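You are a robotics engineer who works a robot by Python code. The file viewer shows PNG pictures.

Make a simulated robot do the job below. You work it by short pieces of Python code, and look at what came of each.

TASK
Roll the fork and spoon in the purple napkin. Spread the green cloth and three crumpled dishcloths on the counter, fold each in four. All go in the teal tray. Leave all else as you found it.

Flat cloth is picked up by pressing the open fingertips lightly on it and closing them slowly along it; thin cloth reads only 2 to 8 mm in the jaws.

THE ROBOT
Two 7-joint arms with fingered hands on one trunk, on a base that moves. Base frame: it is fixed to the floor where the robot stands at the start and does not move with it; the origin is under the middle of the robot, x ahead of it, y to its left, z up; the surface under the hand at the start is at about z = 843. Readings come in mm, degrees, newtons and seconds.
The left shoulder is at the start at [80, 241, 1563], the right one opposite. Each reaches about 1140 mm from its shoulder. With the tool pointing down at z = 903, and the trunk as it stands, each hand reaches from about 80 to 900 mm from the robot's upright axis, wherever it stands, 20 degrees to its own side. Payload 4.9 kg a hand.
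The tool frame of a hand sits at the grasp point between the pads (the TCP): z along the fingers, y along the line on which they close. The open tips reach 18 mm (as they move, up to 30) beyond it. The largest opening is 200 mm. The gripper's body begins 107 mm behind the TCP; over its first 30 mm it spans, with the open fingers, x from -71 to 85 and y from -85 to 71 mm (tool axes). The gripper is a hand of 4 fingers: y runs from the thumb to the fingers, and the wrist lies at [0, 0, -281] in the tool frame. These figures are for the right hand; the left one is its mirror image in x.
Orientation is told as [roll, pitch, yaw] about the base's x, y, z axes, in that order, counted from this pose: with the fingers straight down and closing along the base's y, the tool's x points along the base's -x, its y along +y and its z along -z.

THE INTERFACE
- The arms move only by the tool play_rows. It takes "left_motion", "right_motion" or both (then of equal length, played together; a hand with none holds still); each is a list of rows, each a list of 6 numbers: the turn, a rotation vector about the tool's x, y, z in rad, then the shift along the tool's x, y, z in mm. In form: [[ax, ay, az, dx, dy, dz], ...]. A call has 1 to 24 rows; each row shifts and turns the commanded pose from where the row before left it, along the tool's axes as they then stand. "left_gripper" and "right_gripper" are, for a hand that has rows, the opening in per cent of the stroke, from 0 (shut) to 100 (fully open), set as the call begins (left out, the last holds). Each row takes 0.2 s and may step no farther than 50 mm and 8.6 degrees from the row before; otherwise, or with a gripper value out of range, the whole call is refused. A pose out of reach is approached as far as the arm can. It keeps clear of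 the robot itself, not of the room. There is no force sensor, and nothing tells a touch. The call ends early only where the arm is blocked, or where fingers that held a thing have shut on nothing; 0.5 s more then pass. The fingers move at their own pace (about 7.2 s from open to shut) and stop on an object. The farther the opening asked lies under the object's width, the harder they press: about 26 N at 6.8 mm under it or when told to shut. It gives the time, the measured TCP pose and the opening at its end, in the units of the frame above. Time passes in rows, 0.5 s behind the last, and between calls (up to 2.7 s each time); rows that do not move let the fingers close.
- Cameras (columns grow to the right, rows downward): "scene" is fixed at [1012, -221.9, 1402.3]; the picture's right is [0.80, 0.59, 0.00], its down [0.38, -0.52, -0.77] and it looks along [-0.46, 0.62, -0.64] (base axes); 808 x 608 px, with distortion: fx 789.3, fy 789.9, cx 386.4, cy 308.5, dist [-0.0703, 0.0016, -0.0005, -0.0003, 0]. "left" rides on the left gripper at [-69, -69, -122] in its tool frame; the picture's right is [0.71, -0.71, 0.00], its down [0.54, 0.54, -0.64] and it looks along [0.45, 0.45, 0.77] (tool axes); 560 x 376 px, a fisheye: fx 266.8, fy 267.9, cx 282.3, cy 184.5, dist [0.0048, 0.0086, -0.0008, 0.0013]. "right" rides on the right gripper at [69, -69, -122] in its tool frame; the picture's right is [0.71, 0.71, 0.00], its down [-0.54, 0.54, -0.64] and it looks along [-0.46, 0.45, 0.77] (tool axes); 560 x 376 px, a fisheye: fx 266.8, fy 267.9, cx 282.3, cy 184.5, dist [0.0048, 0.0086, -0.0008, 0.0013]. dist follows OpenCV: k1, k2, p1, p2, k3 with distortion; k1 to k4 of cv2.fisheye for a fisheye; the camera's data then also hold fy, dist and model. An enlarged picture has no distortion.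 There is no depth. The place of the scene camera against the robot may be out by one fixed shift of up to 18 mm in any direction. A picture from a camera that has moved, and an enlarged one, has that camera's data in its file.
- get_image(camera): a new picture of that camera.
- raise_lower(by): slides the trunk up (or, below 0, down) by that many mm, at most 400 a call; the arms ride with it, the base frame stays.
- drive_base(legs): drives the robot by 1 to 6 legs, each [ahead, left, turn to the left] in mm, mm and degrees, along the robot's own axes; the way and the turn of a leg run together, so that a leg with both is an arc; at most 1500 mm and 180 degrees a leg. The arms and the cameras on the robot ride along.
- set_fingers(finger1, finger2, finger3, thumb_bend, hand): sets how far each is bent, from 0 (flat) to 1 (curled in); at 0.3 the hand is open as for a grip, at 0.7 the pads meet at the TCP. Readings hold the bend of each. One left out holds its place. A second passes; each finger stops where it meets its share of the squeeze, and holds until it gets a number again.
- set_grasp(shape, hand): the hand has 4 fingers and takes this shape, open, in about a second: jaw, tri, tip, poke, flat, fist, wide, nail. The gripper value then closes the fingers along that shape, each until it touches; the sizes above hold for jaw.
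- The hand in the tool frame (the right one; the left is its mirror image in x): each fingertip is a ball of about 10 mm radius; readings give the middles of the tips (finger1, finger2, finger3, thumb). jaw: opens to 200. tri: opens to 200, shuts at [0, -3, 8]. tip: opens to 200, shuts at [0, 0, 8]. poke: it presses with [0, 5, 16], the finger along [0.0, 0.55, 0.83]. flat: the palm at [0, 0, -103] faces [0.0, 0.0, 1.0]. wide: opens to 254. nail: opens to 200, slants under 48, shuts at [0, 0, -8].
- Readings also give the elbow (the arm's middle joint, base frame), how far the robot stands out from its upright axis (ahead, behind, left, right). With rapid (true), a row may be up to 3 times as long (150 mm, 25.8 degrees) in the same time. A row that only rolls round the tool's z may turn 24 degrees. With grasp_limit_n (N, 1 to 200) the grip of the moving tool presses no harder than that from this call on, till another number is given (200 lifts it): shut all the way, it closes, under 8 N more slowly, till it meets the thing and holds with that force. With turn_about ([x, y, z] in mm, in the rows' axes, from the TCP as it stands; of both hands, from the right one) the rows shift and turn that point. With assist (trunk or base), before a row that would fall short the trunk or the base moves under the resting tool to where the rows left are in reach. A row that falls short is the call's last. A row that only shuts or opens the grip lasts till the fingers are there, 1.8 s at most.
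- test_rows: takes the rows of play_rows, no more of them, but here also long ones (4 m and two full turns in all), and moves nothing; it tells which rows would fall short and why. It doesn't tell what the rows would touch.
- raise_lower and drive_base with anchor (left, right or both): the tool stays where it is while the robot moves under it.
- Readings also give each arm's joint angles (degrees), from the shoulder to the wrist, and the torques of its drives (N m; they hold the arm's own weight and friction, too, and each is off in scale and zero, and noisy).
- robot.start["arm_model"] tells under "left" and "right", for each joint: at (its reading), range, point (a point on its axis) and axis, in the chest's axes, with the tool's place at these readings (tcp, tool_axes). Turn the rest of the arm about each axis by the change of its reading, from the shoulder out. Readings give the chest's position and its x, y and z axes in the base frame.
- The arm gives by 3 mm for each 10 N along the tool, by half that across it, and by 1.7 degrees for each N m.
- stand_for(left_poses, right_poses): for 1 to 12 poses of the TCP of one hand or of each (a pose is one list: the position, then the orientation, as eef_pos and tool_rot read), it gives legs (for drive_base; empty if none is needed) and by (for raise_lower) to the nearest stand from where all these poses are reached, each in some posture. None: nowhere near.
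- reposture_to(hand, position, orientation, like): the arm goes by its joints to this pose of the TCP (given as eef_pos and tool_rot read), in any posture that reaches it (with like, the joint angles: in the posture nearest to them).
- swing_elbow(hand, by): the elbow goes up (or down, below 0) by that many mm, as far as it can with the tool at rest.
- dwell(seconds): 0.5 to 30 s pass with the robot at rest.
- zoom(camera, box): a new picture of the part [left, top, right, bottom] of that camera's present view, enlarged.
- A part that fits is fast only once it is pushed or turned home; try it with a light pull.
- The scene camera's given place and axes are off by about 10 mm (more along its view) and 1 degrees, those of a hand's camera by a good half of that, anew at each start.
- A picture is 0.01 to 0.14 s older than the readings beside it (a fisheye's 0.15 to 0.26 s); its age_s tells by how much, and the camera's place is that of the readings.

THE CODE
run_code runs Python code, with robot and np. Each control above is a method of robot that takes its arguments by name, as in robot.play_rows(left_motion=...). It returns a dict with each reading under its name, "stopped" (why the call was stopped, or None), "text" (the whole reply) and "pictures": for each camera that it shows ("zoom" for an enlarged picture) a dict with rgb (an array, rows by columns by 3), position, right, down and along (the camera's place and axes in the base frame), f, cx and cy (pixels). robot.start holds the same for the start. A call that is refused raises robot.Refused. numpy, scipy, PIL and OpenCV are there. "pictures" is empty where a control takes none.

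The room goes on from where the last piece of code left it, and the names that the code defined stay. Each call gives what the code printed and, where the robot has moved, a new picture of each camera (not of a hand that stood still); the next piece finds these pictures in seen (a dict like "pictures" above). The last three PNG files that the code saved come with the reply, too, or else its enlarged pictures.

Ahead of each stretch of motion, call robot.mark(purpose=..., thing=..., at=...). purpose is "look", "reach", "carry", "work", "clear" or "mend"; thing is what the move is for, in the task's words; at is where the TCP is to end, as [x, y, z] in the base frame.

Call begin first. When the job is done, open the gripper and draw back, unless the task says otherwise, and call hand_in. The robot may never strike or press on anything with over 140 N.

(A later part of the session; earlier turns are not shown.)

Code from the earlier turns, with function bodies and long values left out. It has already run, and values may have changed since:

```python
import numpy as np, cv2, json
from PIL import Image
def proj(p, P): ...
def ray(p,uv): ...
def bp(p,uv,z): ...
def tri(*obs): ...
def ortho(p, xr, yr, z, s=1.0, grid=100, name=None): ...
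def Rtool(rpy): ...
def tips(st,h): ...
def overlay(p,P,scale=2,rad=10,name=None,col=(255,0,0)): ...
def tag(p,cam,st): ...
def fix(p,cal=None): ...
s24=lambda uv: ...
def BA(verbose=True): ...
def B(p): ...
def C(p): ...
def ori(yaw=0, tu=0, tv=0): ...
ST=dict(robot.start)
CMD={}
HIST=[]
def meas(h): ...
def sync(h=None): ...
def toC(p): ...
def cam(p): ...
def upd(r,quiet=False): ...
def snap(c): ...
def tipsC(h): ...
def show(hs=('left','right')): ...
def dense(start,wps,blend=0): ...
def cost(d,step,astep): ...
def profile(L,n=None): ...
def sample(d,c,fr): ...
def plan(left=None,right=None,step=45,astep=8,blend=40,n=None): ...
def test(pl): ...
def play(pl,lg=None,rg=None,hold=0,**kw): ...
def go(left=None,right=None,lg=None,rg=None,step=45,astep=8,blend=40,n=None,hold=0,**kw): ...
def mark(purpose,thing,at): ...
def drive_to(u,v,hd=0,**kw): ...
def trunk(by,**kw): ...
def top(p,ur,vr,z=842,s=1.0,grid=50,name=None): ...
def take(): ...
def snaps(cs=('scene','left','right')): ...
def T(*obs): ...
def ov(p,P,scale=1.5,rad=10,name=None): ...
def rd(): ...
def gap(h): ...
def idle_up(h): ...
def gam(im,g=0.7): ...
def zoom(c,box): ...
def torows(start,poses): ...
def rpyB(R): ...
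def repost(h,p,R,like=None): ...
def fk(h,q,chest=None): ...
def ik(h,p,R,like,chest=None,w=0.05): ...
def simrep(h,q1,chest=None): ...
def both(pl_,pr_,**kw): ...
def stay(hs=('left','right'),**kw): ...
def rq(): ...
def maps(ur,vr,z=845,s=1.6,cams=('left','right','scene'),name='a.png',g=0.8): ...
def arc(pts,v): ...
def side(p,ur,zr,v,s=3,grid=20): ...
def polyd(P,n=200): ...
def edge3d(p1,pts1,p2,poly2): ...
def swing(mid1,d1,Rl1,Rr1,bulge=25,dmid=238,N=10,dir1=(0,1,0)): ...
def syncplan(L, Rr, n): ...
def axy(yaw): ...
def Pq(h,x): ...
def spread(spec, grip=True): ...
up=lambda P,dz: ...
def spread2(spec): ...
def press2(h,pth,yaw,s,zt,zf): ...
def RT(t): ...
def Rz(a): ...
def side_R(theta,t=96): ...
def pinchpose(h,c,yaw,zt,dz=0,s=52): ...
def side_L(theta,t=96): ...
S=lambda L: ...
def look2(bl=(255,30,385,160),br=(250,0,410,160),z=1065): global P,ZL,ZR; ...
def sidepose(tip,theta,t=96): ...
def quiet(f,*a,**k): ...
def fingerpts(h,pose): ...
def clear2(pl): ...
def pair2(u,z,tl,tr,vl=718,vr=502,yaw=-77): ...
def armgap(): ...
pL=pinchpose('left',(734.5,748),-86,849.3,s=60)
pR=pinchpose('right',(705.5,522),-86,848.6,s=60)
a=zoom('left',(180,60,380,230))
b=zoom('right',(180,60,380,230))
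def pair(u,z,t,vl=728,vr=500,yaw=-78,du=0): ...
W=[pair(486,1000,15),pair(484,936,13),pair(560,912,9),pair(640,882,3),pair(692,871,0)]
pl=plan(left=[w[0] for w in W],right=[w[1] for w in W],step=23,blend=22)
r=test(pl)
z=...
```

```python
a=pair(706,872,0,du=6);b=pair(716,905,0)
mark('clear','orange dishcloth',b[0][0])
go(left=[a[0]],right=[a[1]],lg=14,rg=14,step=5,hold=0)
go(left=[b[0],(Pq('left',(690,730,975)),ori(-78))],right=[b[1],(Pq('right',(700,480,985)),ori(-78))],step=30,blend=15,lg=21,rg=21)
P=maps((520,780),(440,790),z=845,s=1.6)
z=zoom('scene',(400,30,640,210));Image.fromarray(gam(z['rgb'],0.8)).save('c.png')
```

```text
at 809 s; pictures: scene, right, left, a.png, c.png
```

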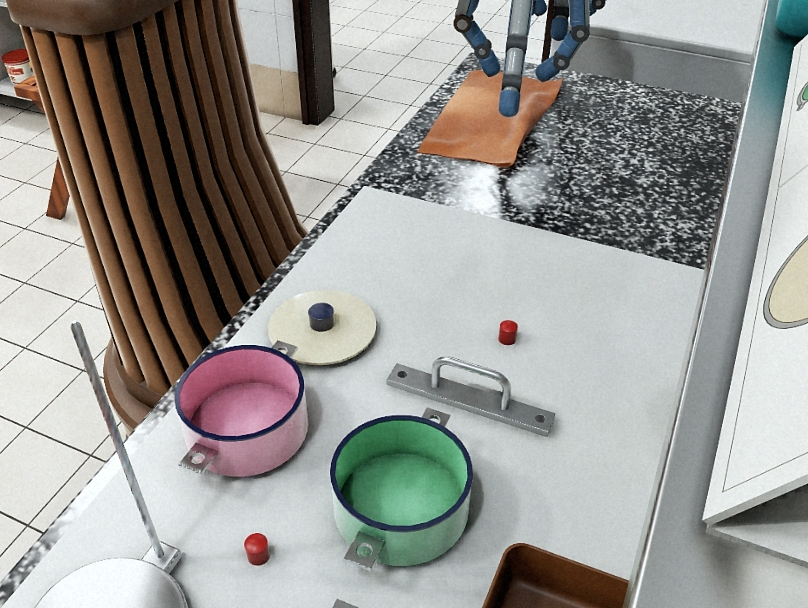

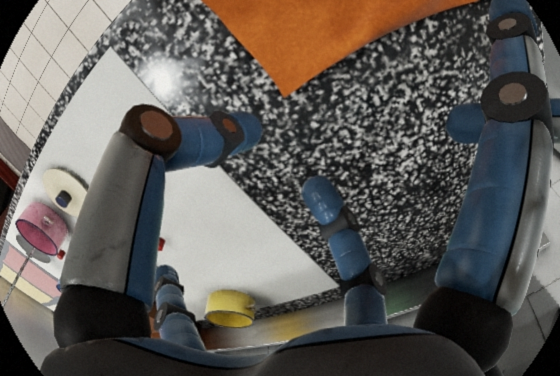

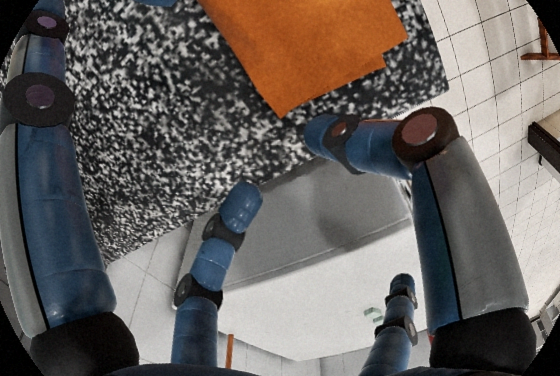

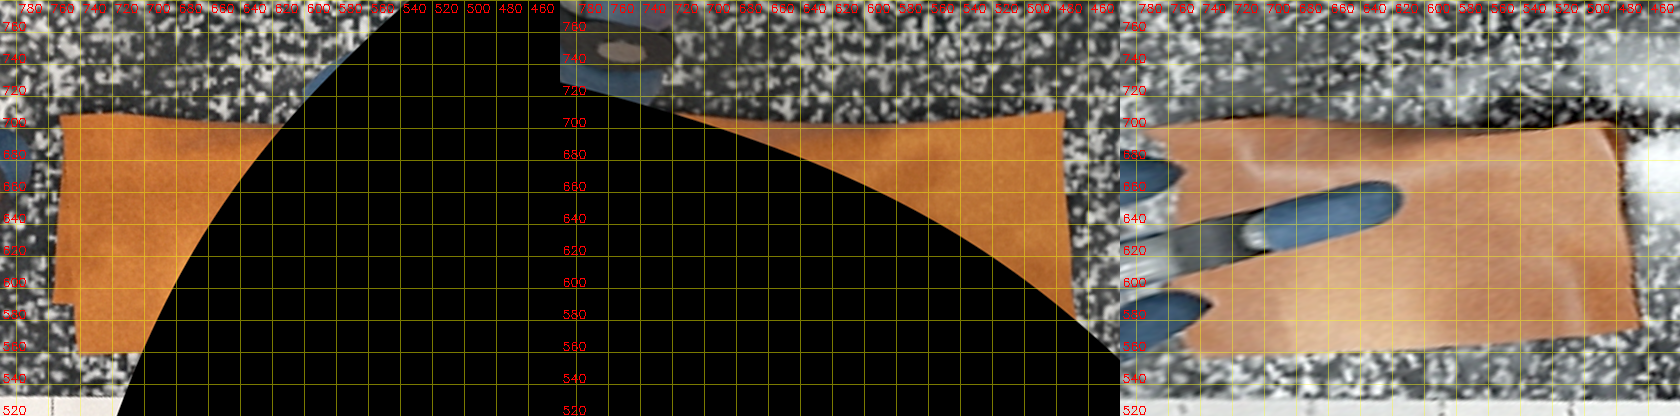

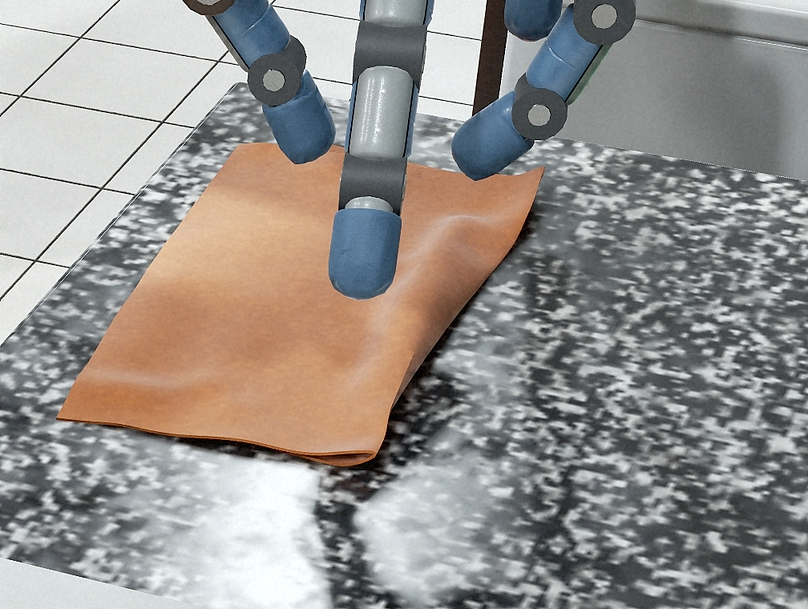

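```python
W=[(Pq('right',(760,430,1220)),ori(-80,22)),(Pq('right',(890,410,1360)),ori(-82,20)),(Pq('right',(1020,390,1340)),ori(-85,8))]
pl=plan(right=W,step=42,blend=80)
r=test(pl)
if 'short' not in r['text']:
    mark('look','pink dishcloth',W[-1][0])
    play(pl,hold=1)
    show(('right',))
    PA=snap('right')
    Image.fromarray(gam(top(PA,(920,1200),(180,740),1200,2,grid=20),0.8)).save('a.png')
    Image.fromarray(gam(PA['rgb'],0.8)).resize((1120,752)).save('b.png')
```

```text
every row is in reach
right fingertips at the last pose, as now bent (base frame): [[864.0, 739.0, 1355.0], [940.0, 610.0, 1340.0], [951.0, 462.0, 1358.0], [881.0, 591.0, 1331.0]]
right tcp [1017.5  388.6 1344. ] err [-2.  -2.2  3.7] 0.4 w 41.8 tip q [27.4, 68.7, -69.8, 79.3, 58.7, -98.2, 38.3] elbow [ 657.  131. 1540.]
t 813.2 base [186. 534.] -0.5 chest z 1688.4
at 813 s; pictures: scene, right, a.png, b.png
```

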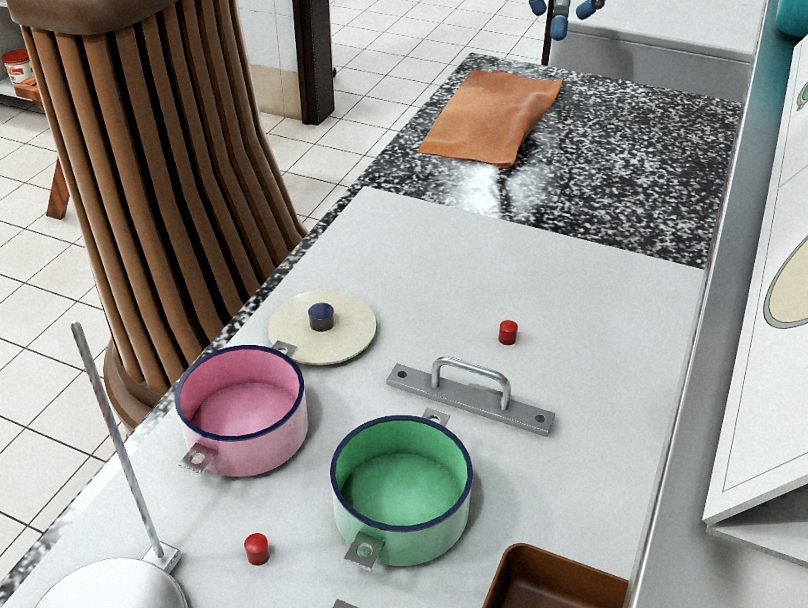

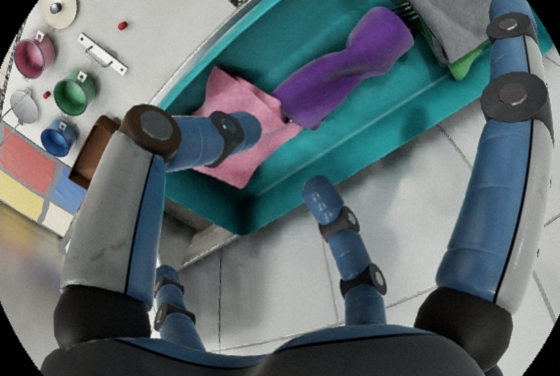

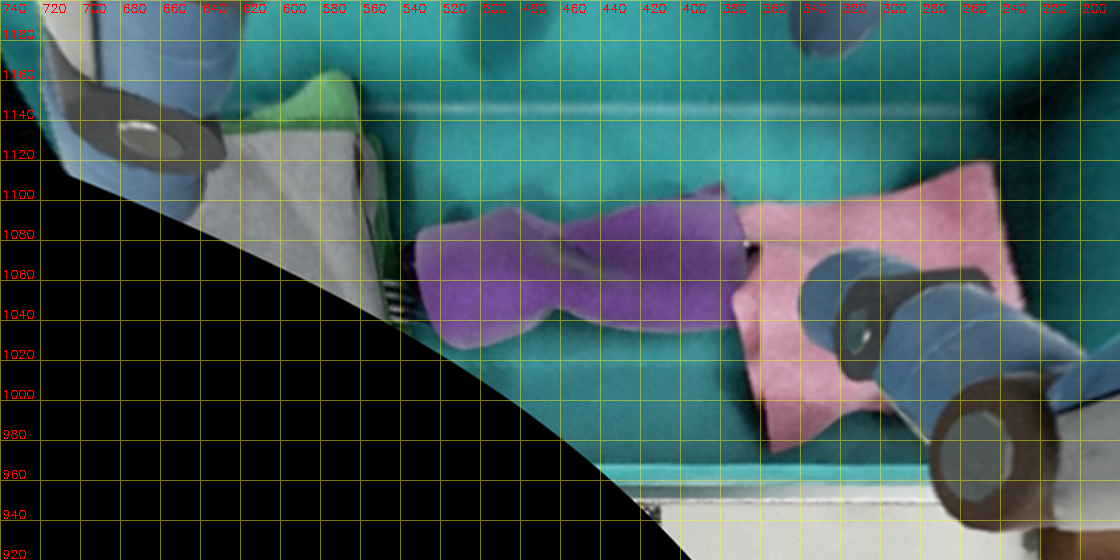

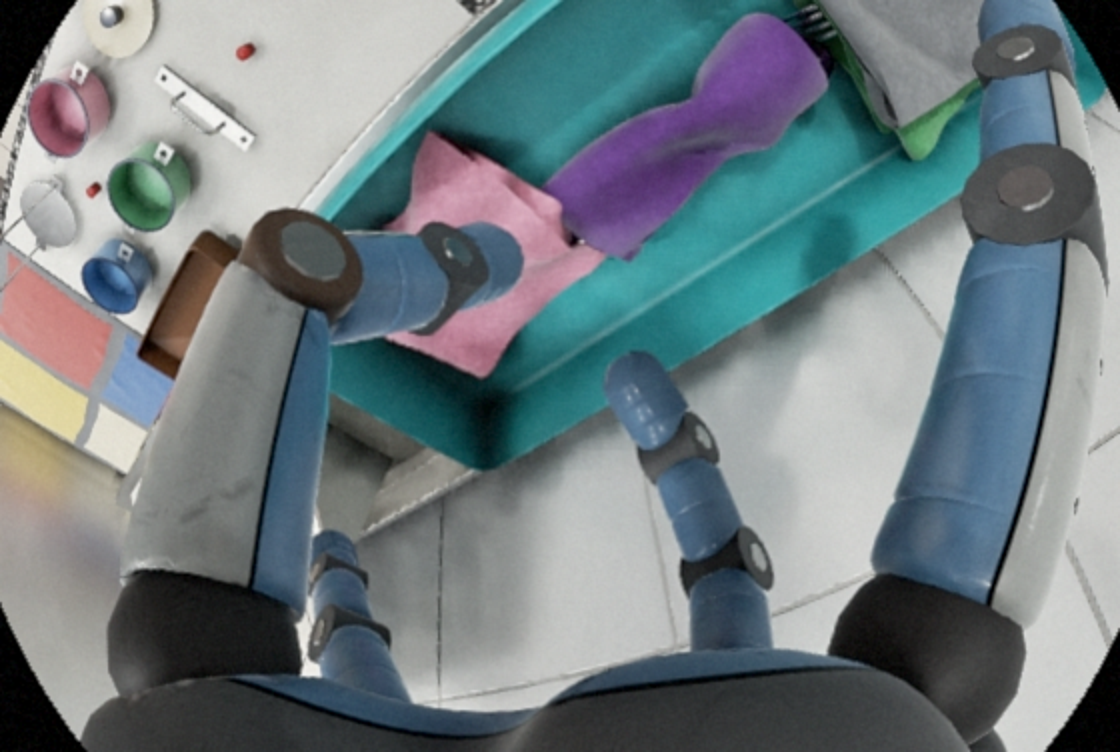

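```python
go(right=[(Pq('right',(1020,350,1325)),ori(-85,8))],rg=85,step=15,hold=2)
PB=snap('right')
Image.fromarray(gam(top(PB,(940,1180),(190,430),1195,3.4,grid=20),0.8)).save('a.png')
c=proj(cam(PB),np.array([[1050,298,1195]]))[0];print(c)
ZB=zoom('right',(c[0]-85,c[1]-85,c[0]+85,c[1]+85));Image.fromarray(gam(ZB['rgb'],0.8)).resize((900,900)).save('b.png')
```

```text
[254.16887896 125.08523533]
at 815 s; pictures: scene, right, a.png, b.png
```

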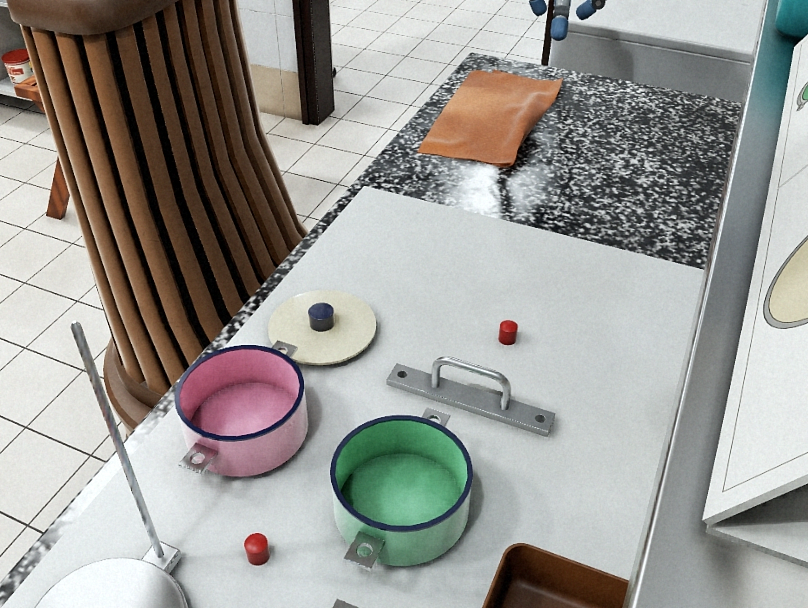

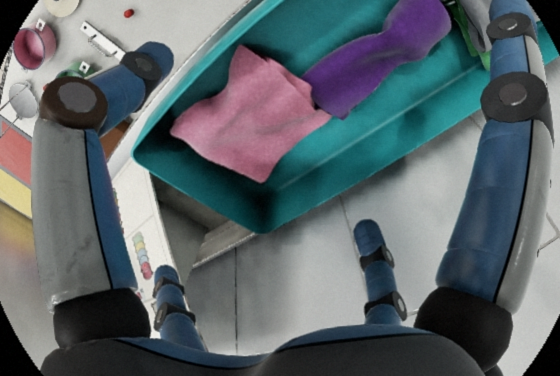

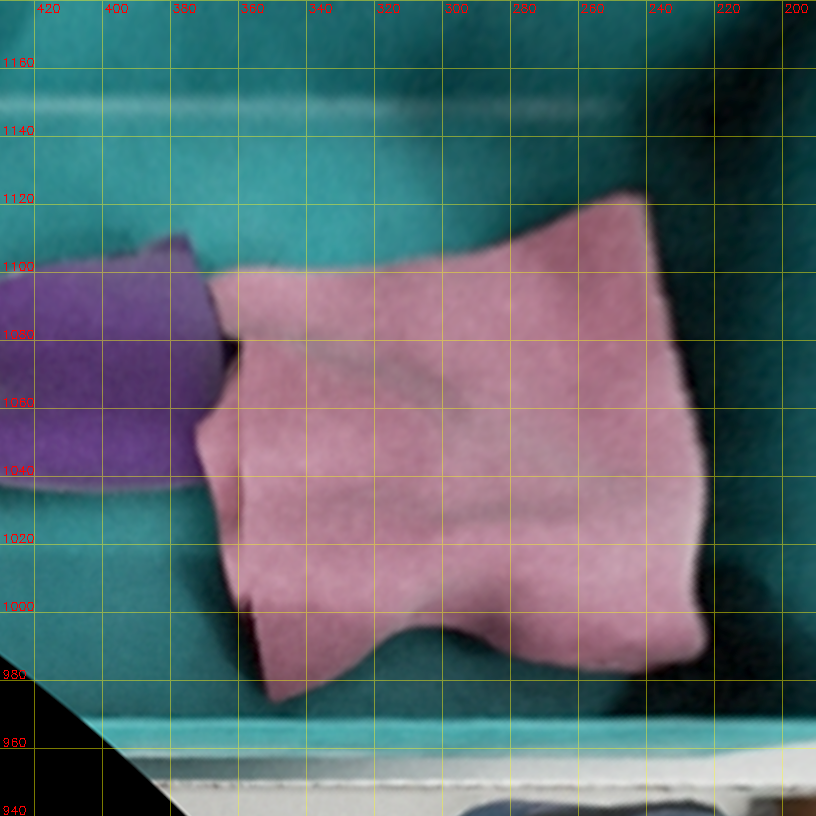

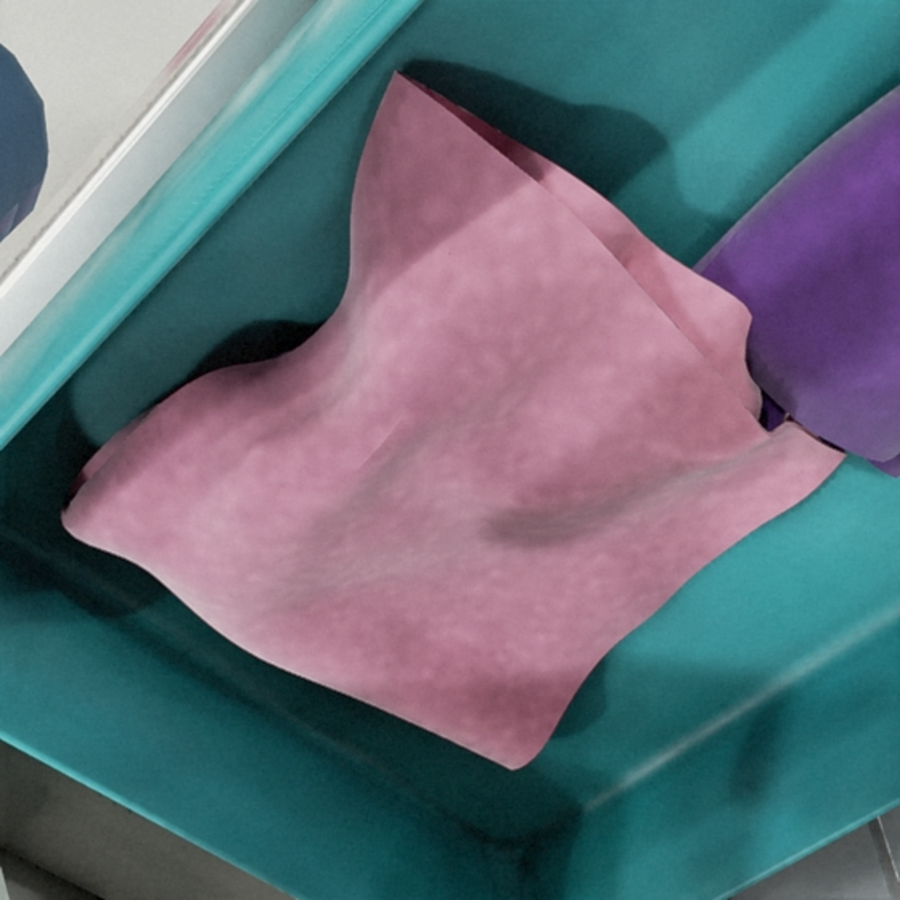

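```python
import re,json
print(len(HIST));print(HIST[-1][:900])
```

```text
284
time_s: 814.8
left_eef_pos: [517.4, 862.6, 975.0]
left_tool_rot: [0.1, -0.1, -65.7]
left_width: 41.2
left_shape: tip
left_bend: [0.0, 0.62, 0.0, 0.62]
left_fingertips: [[-145.5, -0.2, -13.3], [-0.2, 30.9, 7.8], [146.1, 0.1, -12.8], [0.3, -30.1, 7.6]]
left_joint angles: [-47.1, -5.7, 38.0, 102.6, 3.6, -97.7, 21.7]
left_joint torques: [-0.15, 9.62, 0.51, 12.8, -0.08, -0.02, -0.03]
left_elbow: [97.0, 841.1, 1240.0]
right_eef_pos: [918.4, 560.8, 1327.9]
right_tool_rot: [8.3, -0.6, -72.3]
right_width: 165.2
right_shape: tip
right_bend: [0.0, 0.36, 0.0, 0.37]
right_fingertips: [[146.3, 0.6, -12.7], [0.3, 93.8, 9.6], [-144.6, 0.0, -13.2], [-0.1, -95.0, 8.8]]
right_joint angles: [31.0, 67.1, -70.1, 79.9, 57.6, -97.4, 35.1]
right_joint torques: [-0.12, 37.35, 13.25, 6.25, -0.15, 0.14, -0.01]
right_elbow: [604.0, 245.0, 1528.0]
right joints allow a turn about the tool's z of: [160.0, -210.0]
trunk
at 815 s; pictures: none, as the robot has not moved
```

```python
def pv(t,k):
    m=re.search(r'^'+k+r': (.*)$',t,re.M);return json.loads(m.group(1)) if m else None
rows=[]
for t in HIST:
    try: rows.append((pv(t,'time_s'),C(pv(t,'left_eef_pos')).round(),pv(t,'left_tool_rot'),pv(t,'left_width'),C(pv(t,'right_eef_pos')).round(),pv(t,'right_tool_rot'),pv(t,'right_width')))
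    except Exception as e: pass
idx=[i for i,r in enumerate(rows) if r[4][0]>950 and r[4][2]>1190 and r[4][1]<340 and r[0]<600]
print(idx)
for r in rows[idx[0]-16:idx[-1]+3]: print(r[0],'L',r[1],np.round(r[2]),r[3],'R',r[4],np.round(r[5]),r[6])
```

```text
[160, 161, 162]
397.1 L [766. 676. 906.] [  1.  -0. -57.] 22.8 R [779. 460. 904.] [  1.  -0. -57.] 25.0
399.1 L [759. 790. 990.] [  3.  -1. -62.] 22.8 R [764. 496. 888.] [  2.  -0. -62.] 25.0
400.0 L [759. 790. 990.] [  3.  -1. -62.] 22.8 R [764. 496. 860.] [  2.  -0. -62.] 25.5
401.5 L [759. 790. 990.] [  3.  -1. -62.] 22.8 R [763. 496. 860.] [  2.  -0. -62.] 126.5
403.3 L [760. 790. 990.] [  3.  -1. -62.] 22.8 R [764. 496. 893.] [  2.  -0. -62.] 115.5
406.3 L [ 720.  851. 1040.] [   3.    1. -107.] 22.8 R [734. 556. 951.] [-0. -2. 21.] 41.8
408.0 L [ 719.  850. 1040.] [   3.    1. -107.] 22.8 R [732. 557. 860.] [-0. -1. 22.] 42.5
410.3 L [ 720.  850. 1040.] [   3.    1. -107.] 22.8 R [732. 557. 861.] [ 0. -1. 22.] 0.0
412.5 L [ 720.  850. 1040.] [   3.    1. -107.] 22.8 R [ 731.  556. 1000.] [-0. -2. 22.] 0.0
415.6 L [ 720.  849. 1040.] [   3.    2. -107.] 22.8 R [758. 406. 869.] [22.  0. 22.] 0.0
416.6 L [ 720.  850. 1040.] [   3.    2. -107.] 22.8 R [760. 392. 871.] [22.  0. 22.] 27.0
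419.9 L [ 720.  850. 1040.] [   3.    1. -107.] 22.8 R [744. 465. 950.] [  2.  -0. -67.] 50.8
421.8 L [ 719.  850. 1040.] [   3.    2. -107.] 22.8 R [724. 453. 862.] [  1.  -0. -68.] 42.5
423.9 L [ 719.  850. 1040.] [   3.    2. -107.] 22.8 R [724. 453. 861.] [  2.  -0. -68.] 6.8
425.9 L [ 720.  850. 1040.] [   3.    2. -107.] 22.8 R [ 769.  438. 1000.] [  8.  -0. -76.] 6.5
431.0 L [ 720.  849. 1040.] [   3.    2. -107.] 22.8 R [ 940.  326. 1378.] [ 22.   2. -83.] 6.5
434.7 L [ 720.  850. 1040.] [   3.    2. -107.] 22.8 R [1114.  300. 1325.] [ 24.  -3. -82.] 126.0
438.5 L [ 720.  850. 1040.] [   3.    2. -107.] 22.8 R [1022.  299. 1218.] [  3.  -4. -80.] 126.2
441.6 L [ 720.  850. 1040.] [   3.    2. -107.] 22.8 R [1029.  305. 1300.] [  5.  -3. -80.] 128.2
443.6 L [ 680. 1075.  984.] [  3.  -1. -65.] 29.0 R [ 929.  481. 1340.] [ 24.   2. -82.] 128.2
446.7 L [ 696. 1088.  871.] [  1.  -0. -50.] 29.5 R [ 789.  451. 1250.] [ 18.  -0. -78.] 35.5
at 815 s; pictures: none, as the robot has not moved
```

```python
mark('mend','pink dishcloth',(1052,300,1200))
Rp=ori(-69,0,-4)
hov=(Pq('right',(1052,302,1285)),Rp)
r=test(plan(right=[hov,(Pq('right',(1052,300,1197)),Rp)],step=25))
if 'short' not in r['text']:
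    go(right=[(Pq('right',(1035,345,1320)),ori(-76,4,-2))],rg=25,step=10,n=5)
    upd(robot.set_fingers(finger1=0.0,finger3=0.5,hand='right'));print(ST['right_bend'],tipsC('right').round())
    upd(robot.dwell(seconds=1.0));print(ST['right_bend'],tipsC('right').round())
```

```text
every row is in reach
right fingertips at the last pose, as now bent (base frame): [[880.0, 642.0, 1204.0], [1039.0, 571.0, 1190.0], [1041.0, 400.0, 1223.0], [882.0, 467.0, 1193.0]]
[0.0, 0.59, 0.21, 0.55] [[ 997.  485. 1329.]
 [1071.  354. 1318.]
 [1062.  226. 1327.]
 [ 988.  332. 1312.]]
[0.0, 0.59, 0.34, 0.55] [[ 999.  482. 1326.]
 [1071.  354. 1318.]
 [1057.  248. 1315.]
 [ 988.  332. 1312.]]
at 819 s; pictures: scene, right
```

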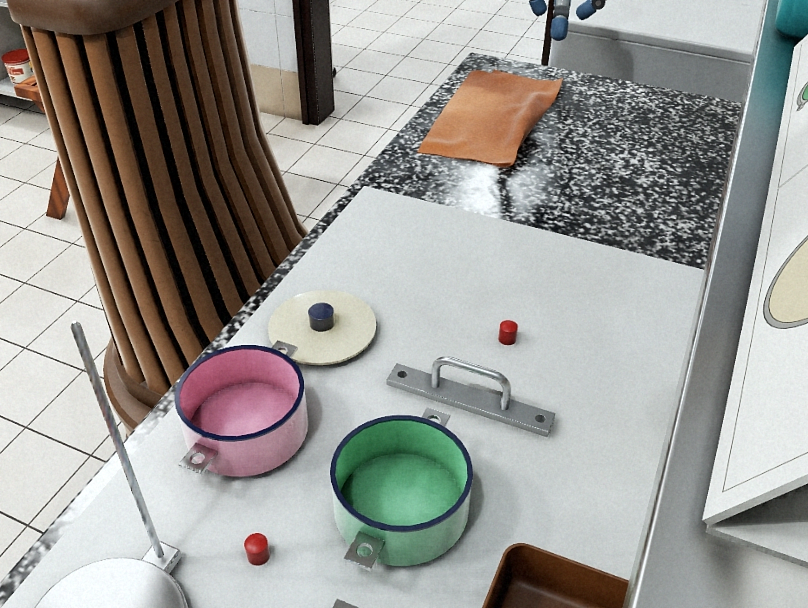

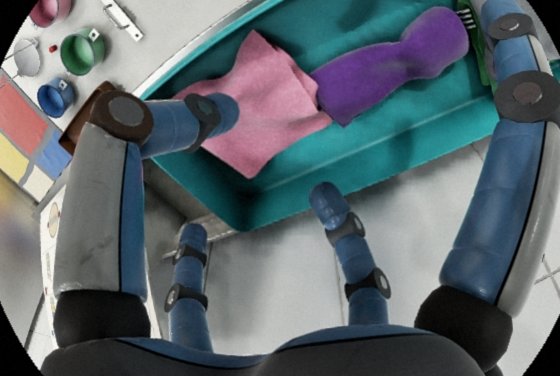

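```python
upd(robot.set_fingers(finger2=0.6,thumb_bend=0.6,hand='right'))
go(right=[(Pq('right',(1052,302,1268)),Rp)],step=14,hold=1)
print(ST['right_bend']);print(tipsC('right').round(1));show(('right',))
PC=snap('right')
Image.fromarray(gam(top(PC,(940,1180),(170,450),1190,3,grid=20),0.8)).save('a.png')
Image.fromarray(gam(PC['rgb'],0.8)).resize((1120,752)).save('b.png')
```

```text
[0.0, 0.6, 0.47, 0.6]
[[1000.2  433.5 1271.4]
 [1082.8  312.8 1262.4]
 [1073.9  239.6 1265. ]
 [1017.9  288.  1263.8]]
right tcp [1050.1  300.7 1270.9] err [-1.4 -2.1  2.6] 0.4 w 131.0 fingers q [25.3, 70.4, -73.5, 59.3, 61.2, -94.8, 8.9] elbow [ 666.  144. 1548.]
t 821.7 base [186. 534.] -0.5 chest z 1687.3
at 822 s; pictures: scene, right, a.png, b.png
```

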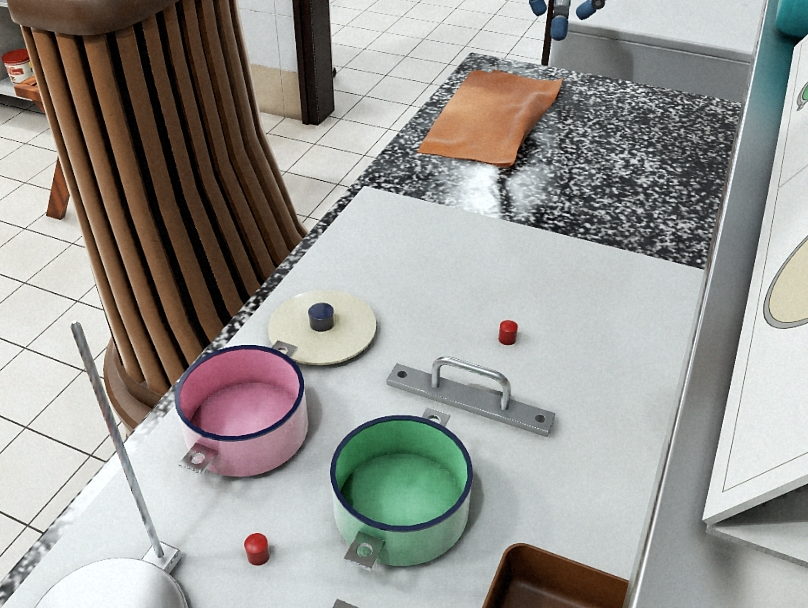

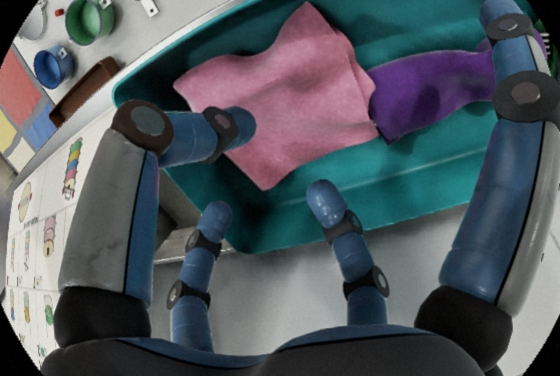

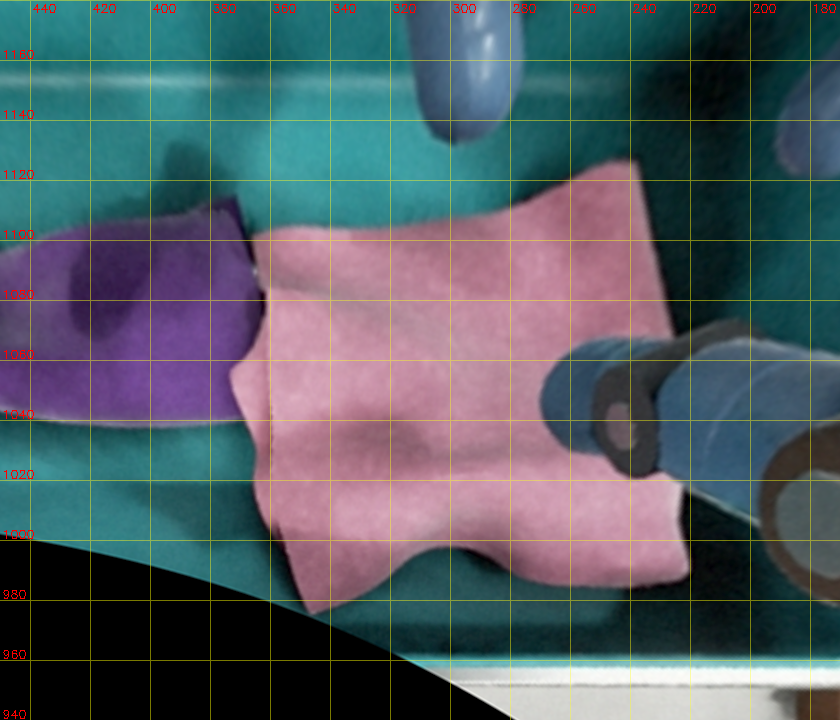

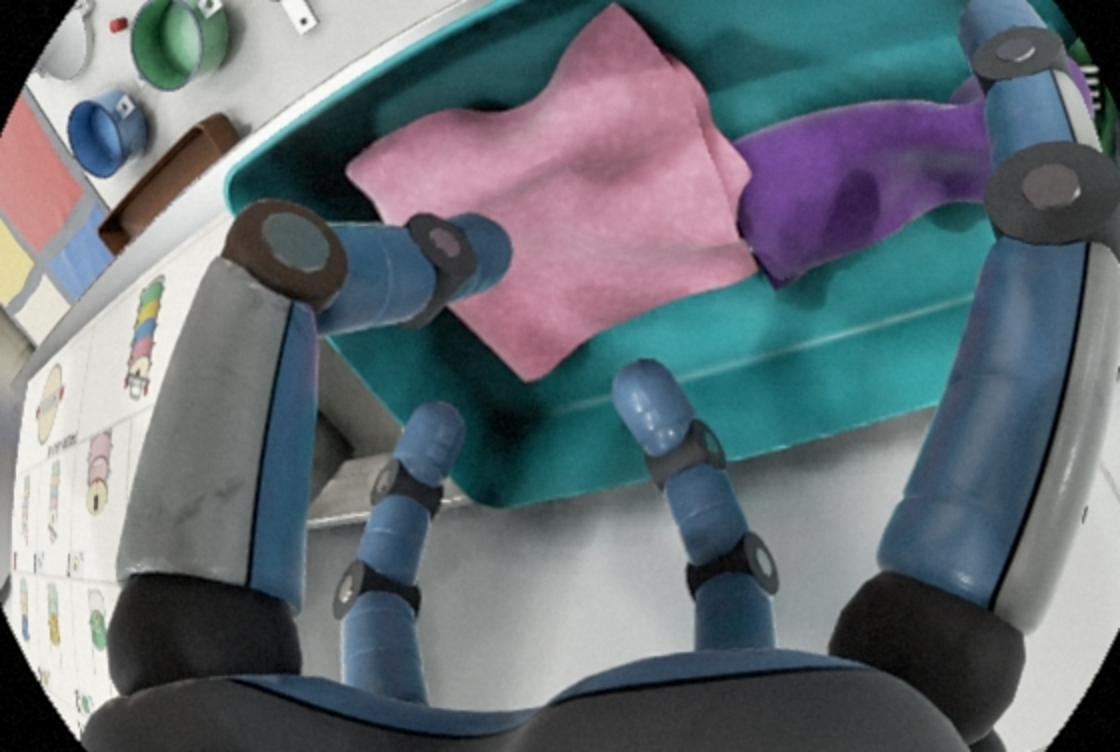

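```python
k=ZB['rgb'].shape[0]/900
for n,a,b in[('near-left',(399,71),(614,3)),('near-right',(62,518),(346,172)),('far-right',(517,769),(530,381)),('2nd layer',(750,318),(751,177)),('top edge dip',(770,431),(740,234)),('far-left',(845,455),(757,270))]:
    print(n,T((ZB,(a[0]*k,a[1]*k)),(PC,(b[0]/2,b[1]/2))))
print(cam(ZB)['position'].round(),cam(PC)['position'].round())
```

```text
near-left (array([ 977.1,  347. , 1180.2]), array([0.5, 0.5]))
near-right (array([ 990. ,  219.7, 1187.7]), array([0.2, 0.2]))
far-right (array([1113.2,  250.4, 1207.2]), array([0.5, 0.5]))
2nd layer (array([1053.6,  372.2, 1198.6]), array([0.3, 0.3]))
top edge dip (array([1074.1,  361.6, 1204.4]), array([1.2, 1.2]))
far-left (array([1109.2,  366.8, 1180. ]), array([0.4, 0.4]))
[ 928.  410. 1437.] [ 962.  347. 1389.]
at 822 s; pictures: none, as the robot has not moved
```

```python
Rp=ori(-69,1.2,-3.6)
go(right=[(Pq('right',(1053,302,1203)),Rp)],step=14,hold=1)
print(tipsC('right').round(1));print((meas('right')[0]-CMD['right'][0]).round(1),ST['right_joint torques'])
go(right=[(Pq('right',(1053,302,1197)),Rp)],step=4,hold=0)
print(tipsC('right').round(1));print((meas('right')[0]-CMD['right'][0]).round(1),ST['right_joint torques'],ST['right_bend'])
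PD=snap('right')
Image.fromarray(gam(PD['rgb'],0.8)).resize((1120,752)).save('b.png')
```

```text
[[1002.   434.4 1206.6]
 [1084.7  313.7 1198.6]
 [1073.9  244.9 1202.6]
 [1019.8  288.9 1198.4]]
[-0.7 -1.2  3. ] [0.06, 39.02, 11.07, 6.34, -0.12, 0.06, -0.06]
[[1002.   434.1 1200.8]
 [1084.7  313.4 1192.6]
 [1074.   244.6 1196.5]
 [1019.8  288.6 1192.4]]
[-0.7 -1.5  3. ] [0.45, 39.57, 10.65, 6.3, -0.01, -0.1, -0.06] [0.0, 0.6, 0.5, 0.6]
at 824 s; pictures: scene, right, b.png
```

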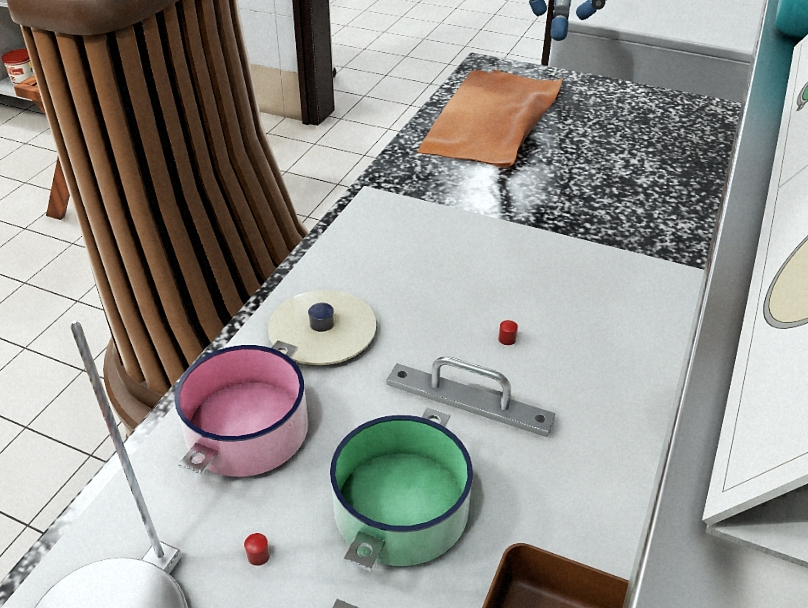

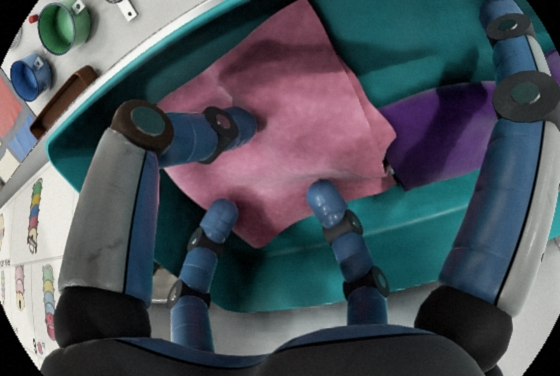

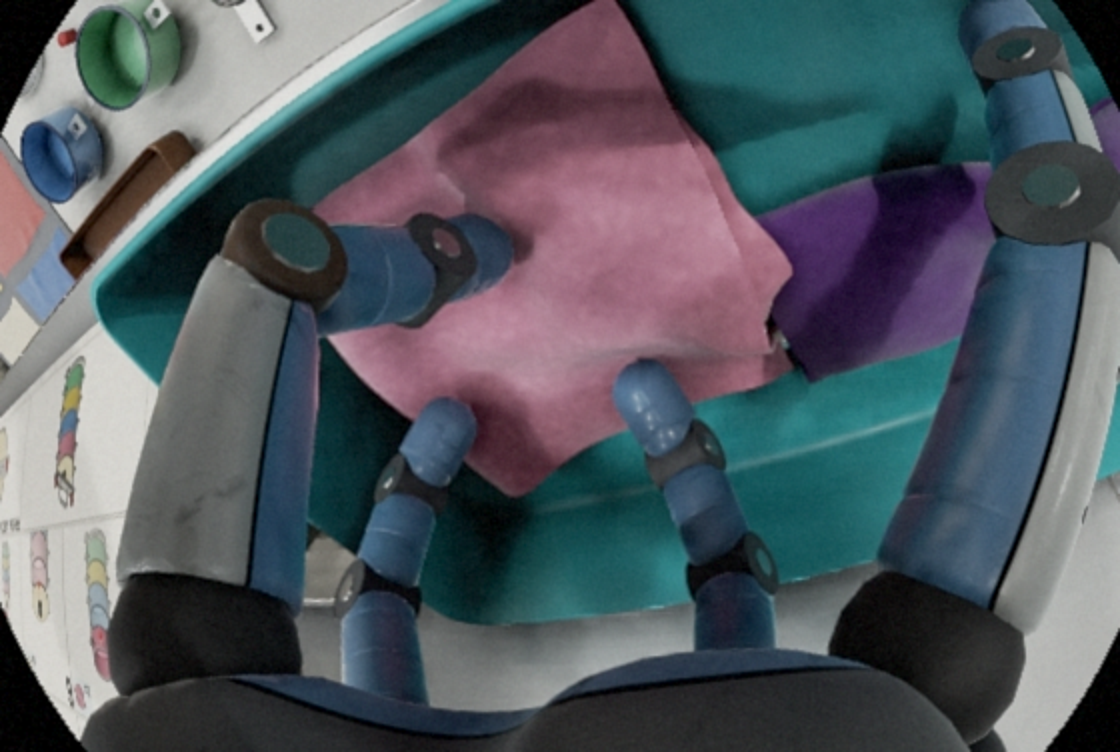

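```python
for z_ in(1194.5,1192.5,1190.5):
    go(right=[(Pq('right',(1053,302,z_)),Rp)],step=4,hold=0)
    e=(meas('right')[0]-CMD['right'][0]).round(1)
    print(z_,tipsC('right').round(1)[[1,3]].tolist(),e,ST['right_joint torques'])
    if e[2]>3.7: break
```

```text
1194.5 [[1084.1, 313.7, 1190.7], [1019.7, 289.3, 1190.0]] [-1.3 -1.2  3.6] [-0.62, 38.43, 10.92, 4.87, 0.18, 0.19, 0.0]
1192.5 [[1084.2, 313.5, 1189.8], [1019.9, 289.1, 1189.3]] [-1.1 -1.4  4.8] [0.16, 36.53, 9.69, 5.0, 0.17, 0.22, -0.03]
at 825 s; pictures: scene
```

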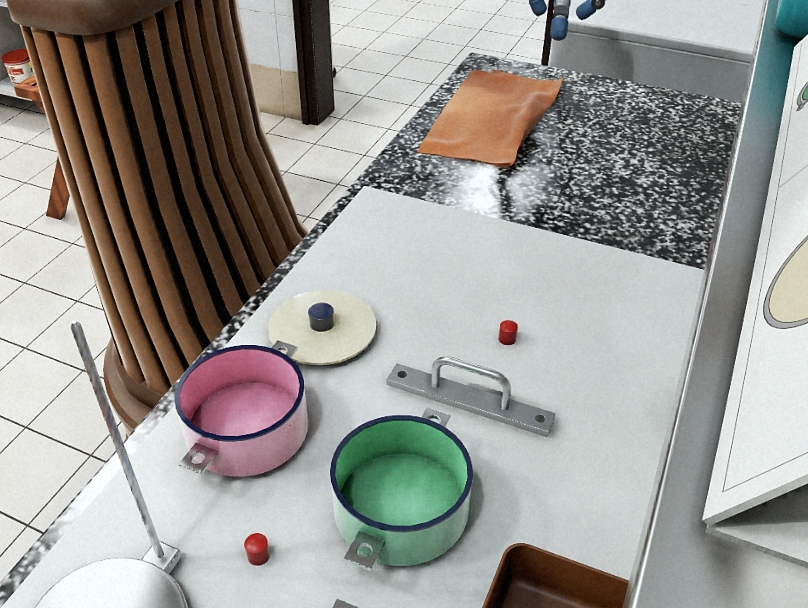

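```python
upd(robot.set_fingers(finger2=0.72,thumb_bend=0.72,hand='right'));print(ST['right_bend'],gap('right'))
upd(robot.dwell(seconds=0.7));print(ST['right_bend'],gap('right'),tipsC('right').round(1))
PD=snap('right')
Image.fromarray(gam(PD['rgb'],0.8)).resize((1120,752)).save('b.png')
```

```text
[0.0, 0.63, 0.5, 0.67] 40.7
[0.0, 0.63, 0.5, 0.69] 33.3 [[1002.5  435.2 1198.7]
 [1077.   311.4 1188.7]
 [1074.6  245.8 1194.4]
 [1046.2  299.4 1192.3]]
at 828 s; pictures: scene, right, b.png
```

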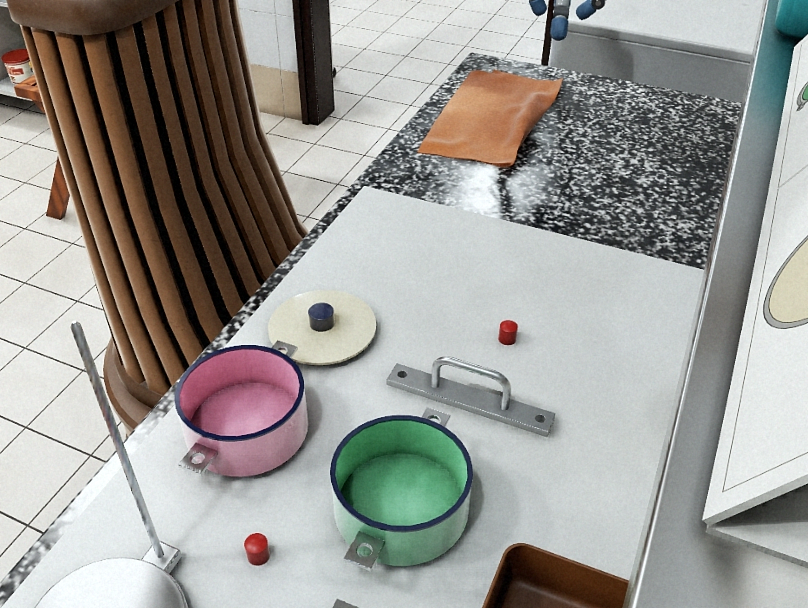

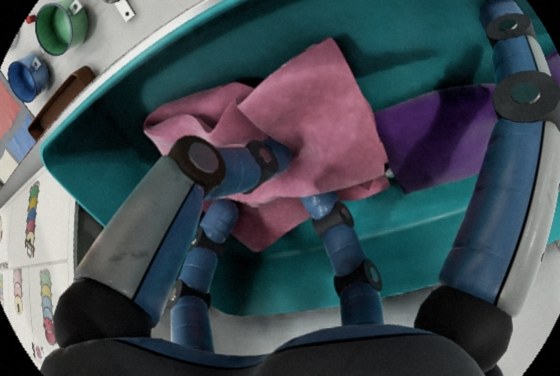

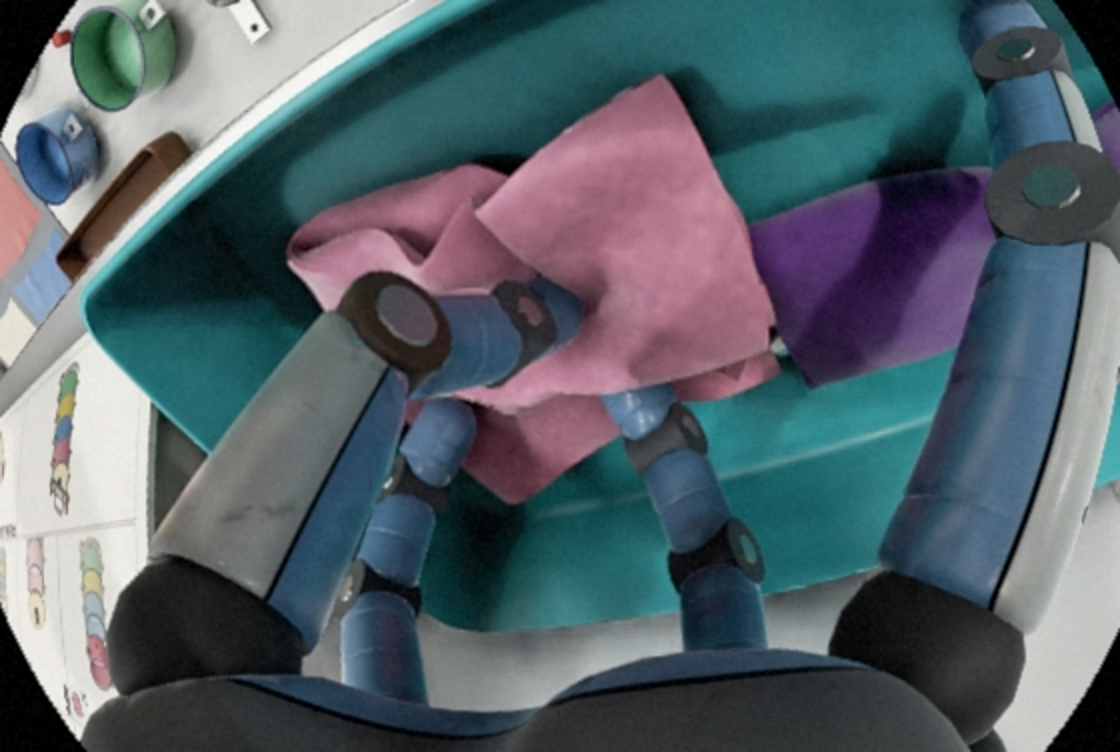

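```python
go(right=[(Pq('right',(1053,302,1195)),Rp)],step=4)
print(ST['right_bend'],gap('right'))
upd(robot.set_fingers(finger2=0.72,thumb_bend=0.72,hand='right'));print(ST['right_bend'],gap('right'),tipsC('right').round(1))
PD=snap('right')
Image.fromarray(gam(PD['rgb'],0.8)).resize((1120,752)).save('b.png')
```

```text
[0.0, 0.63, 0.5, 0.69] 28.7
[0.0, 0.66, 0.5, 0.7] 24.4 [[1002.5  435.1 1199.6]
 [1068.8  307.1 1190.1]
 [1074.5  245.6 1195.3]
 [1045.9  299.3 1193.6]]
at 829 s; pictures: scene, b.png
```

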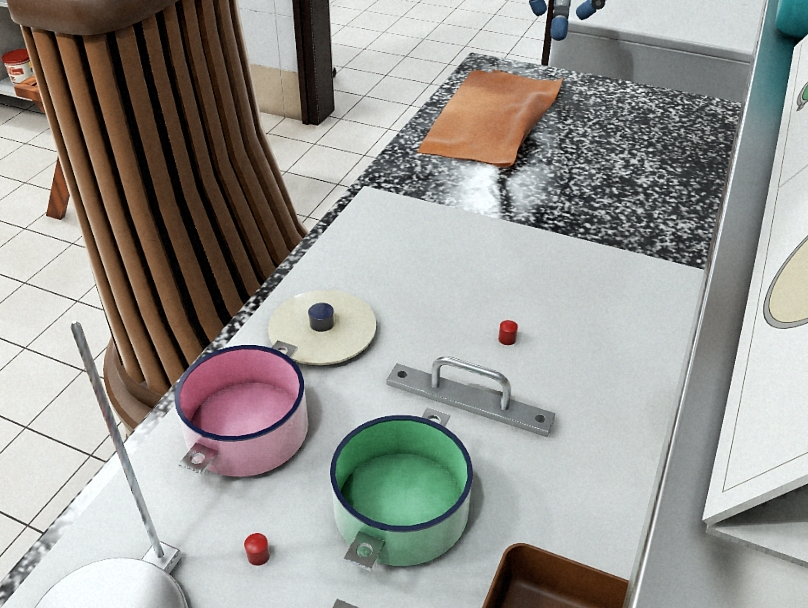

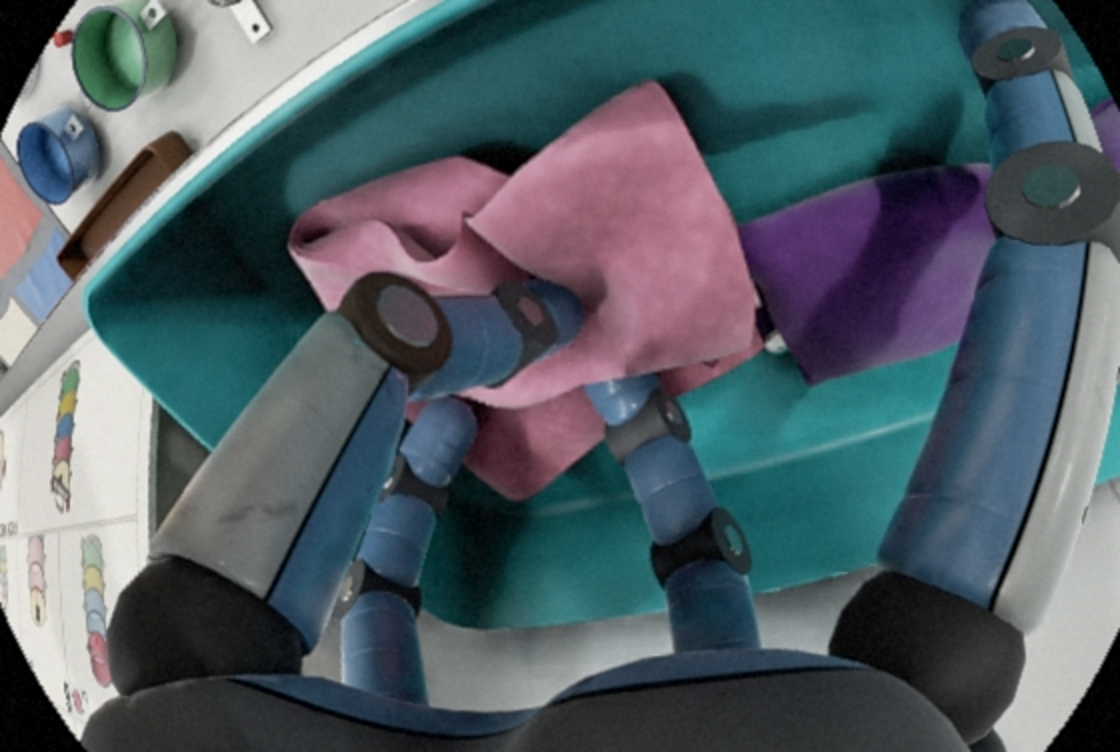

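```python
go(right=[(Pq('right',(1053,300,1290)),Rp)],step=16,hold=1)
print(ST['right_bend'],gap('right'))
PD=snap('right')
Image.fromarray(gam(PD['rgb'],0.8)).resize((1120,752)).save('b.png')
```

```text
[0.0, 0.68, 0.5, 0.7] 21.6
at 832 s; pictures: scene, right, b.png
```

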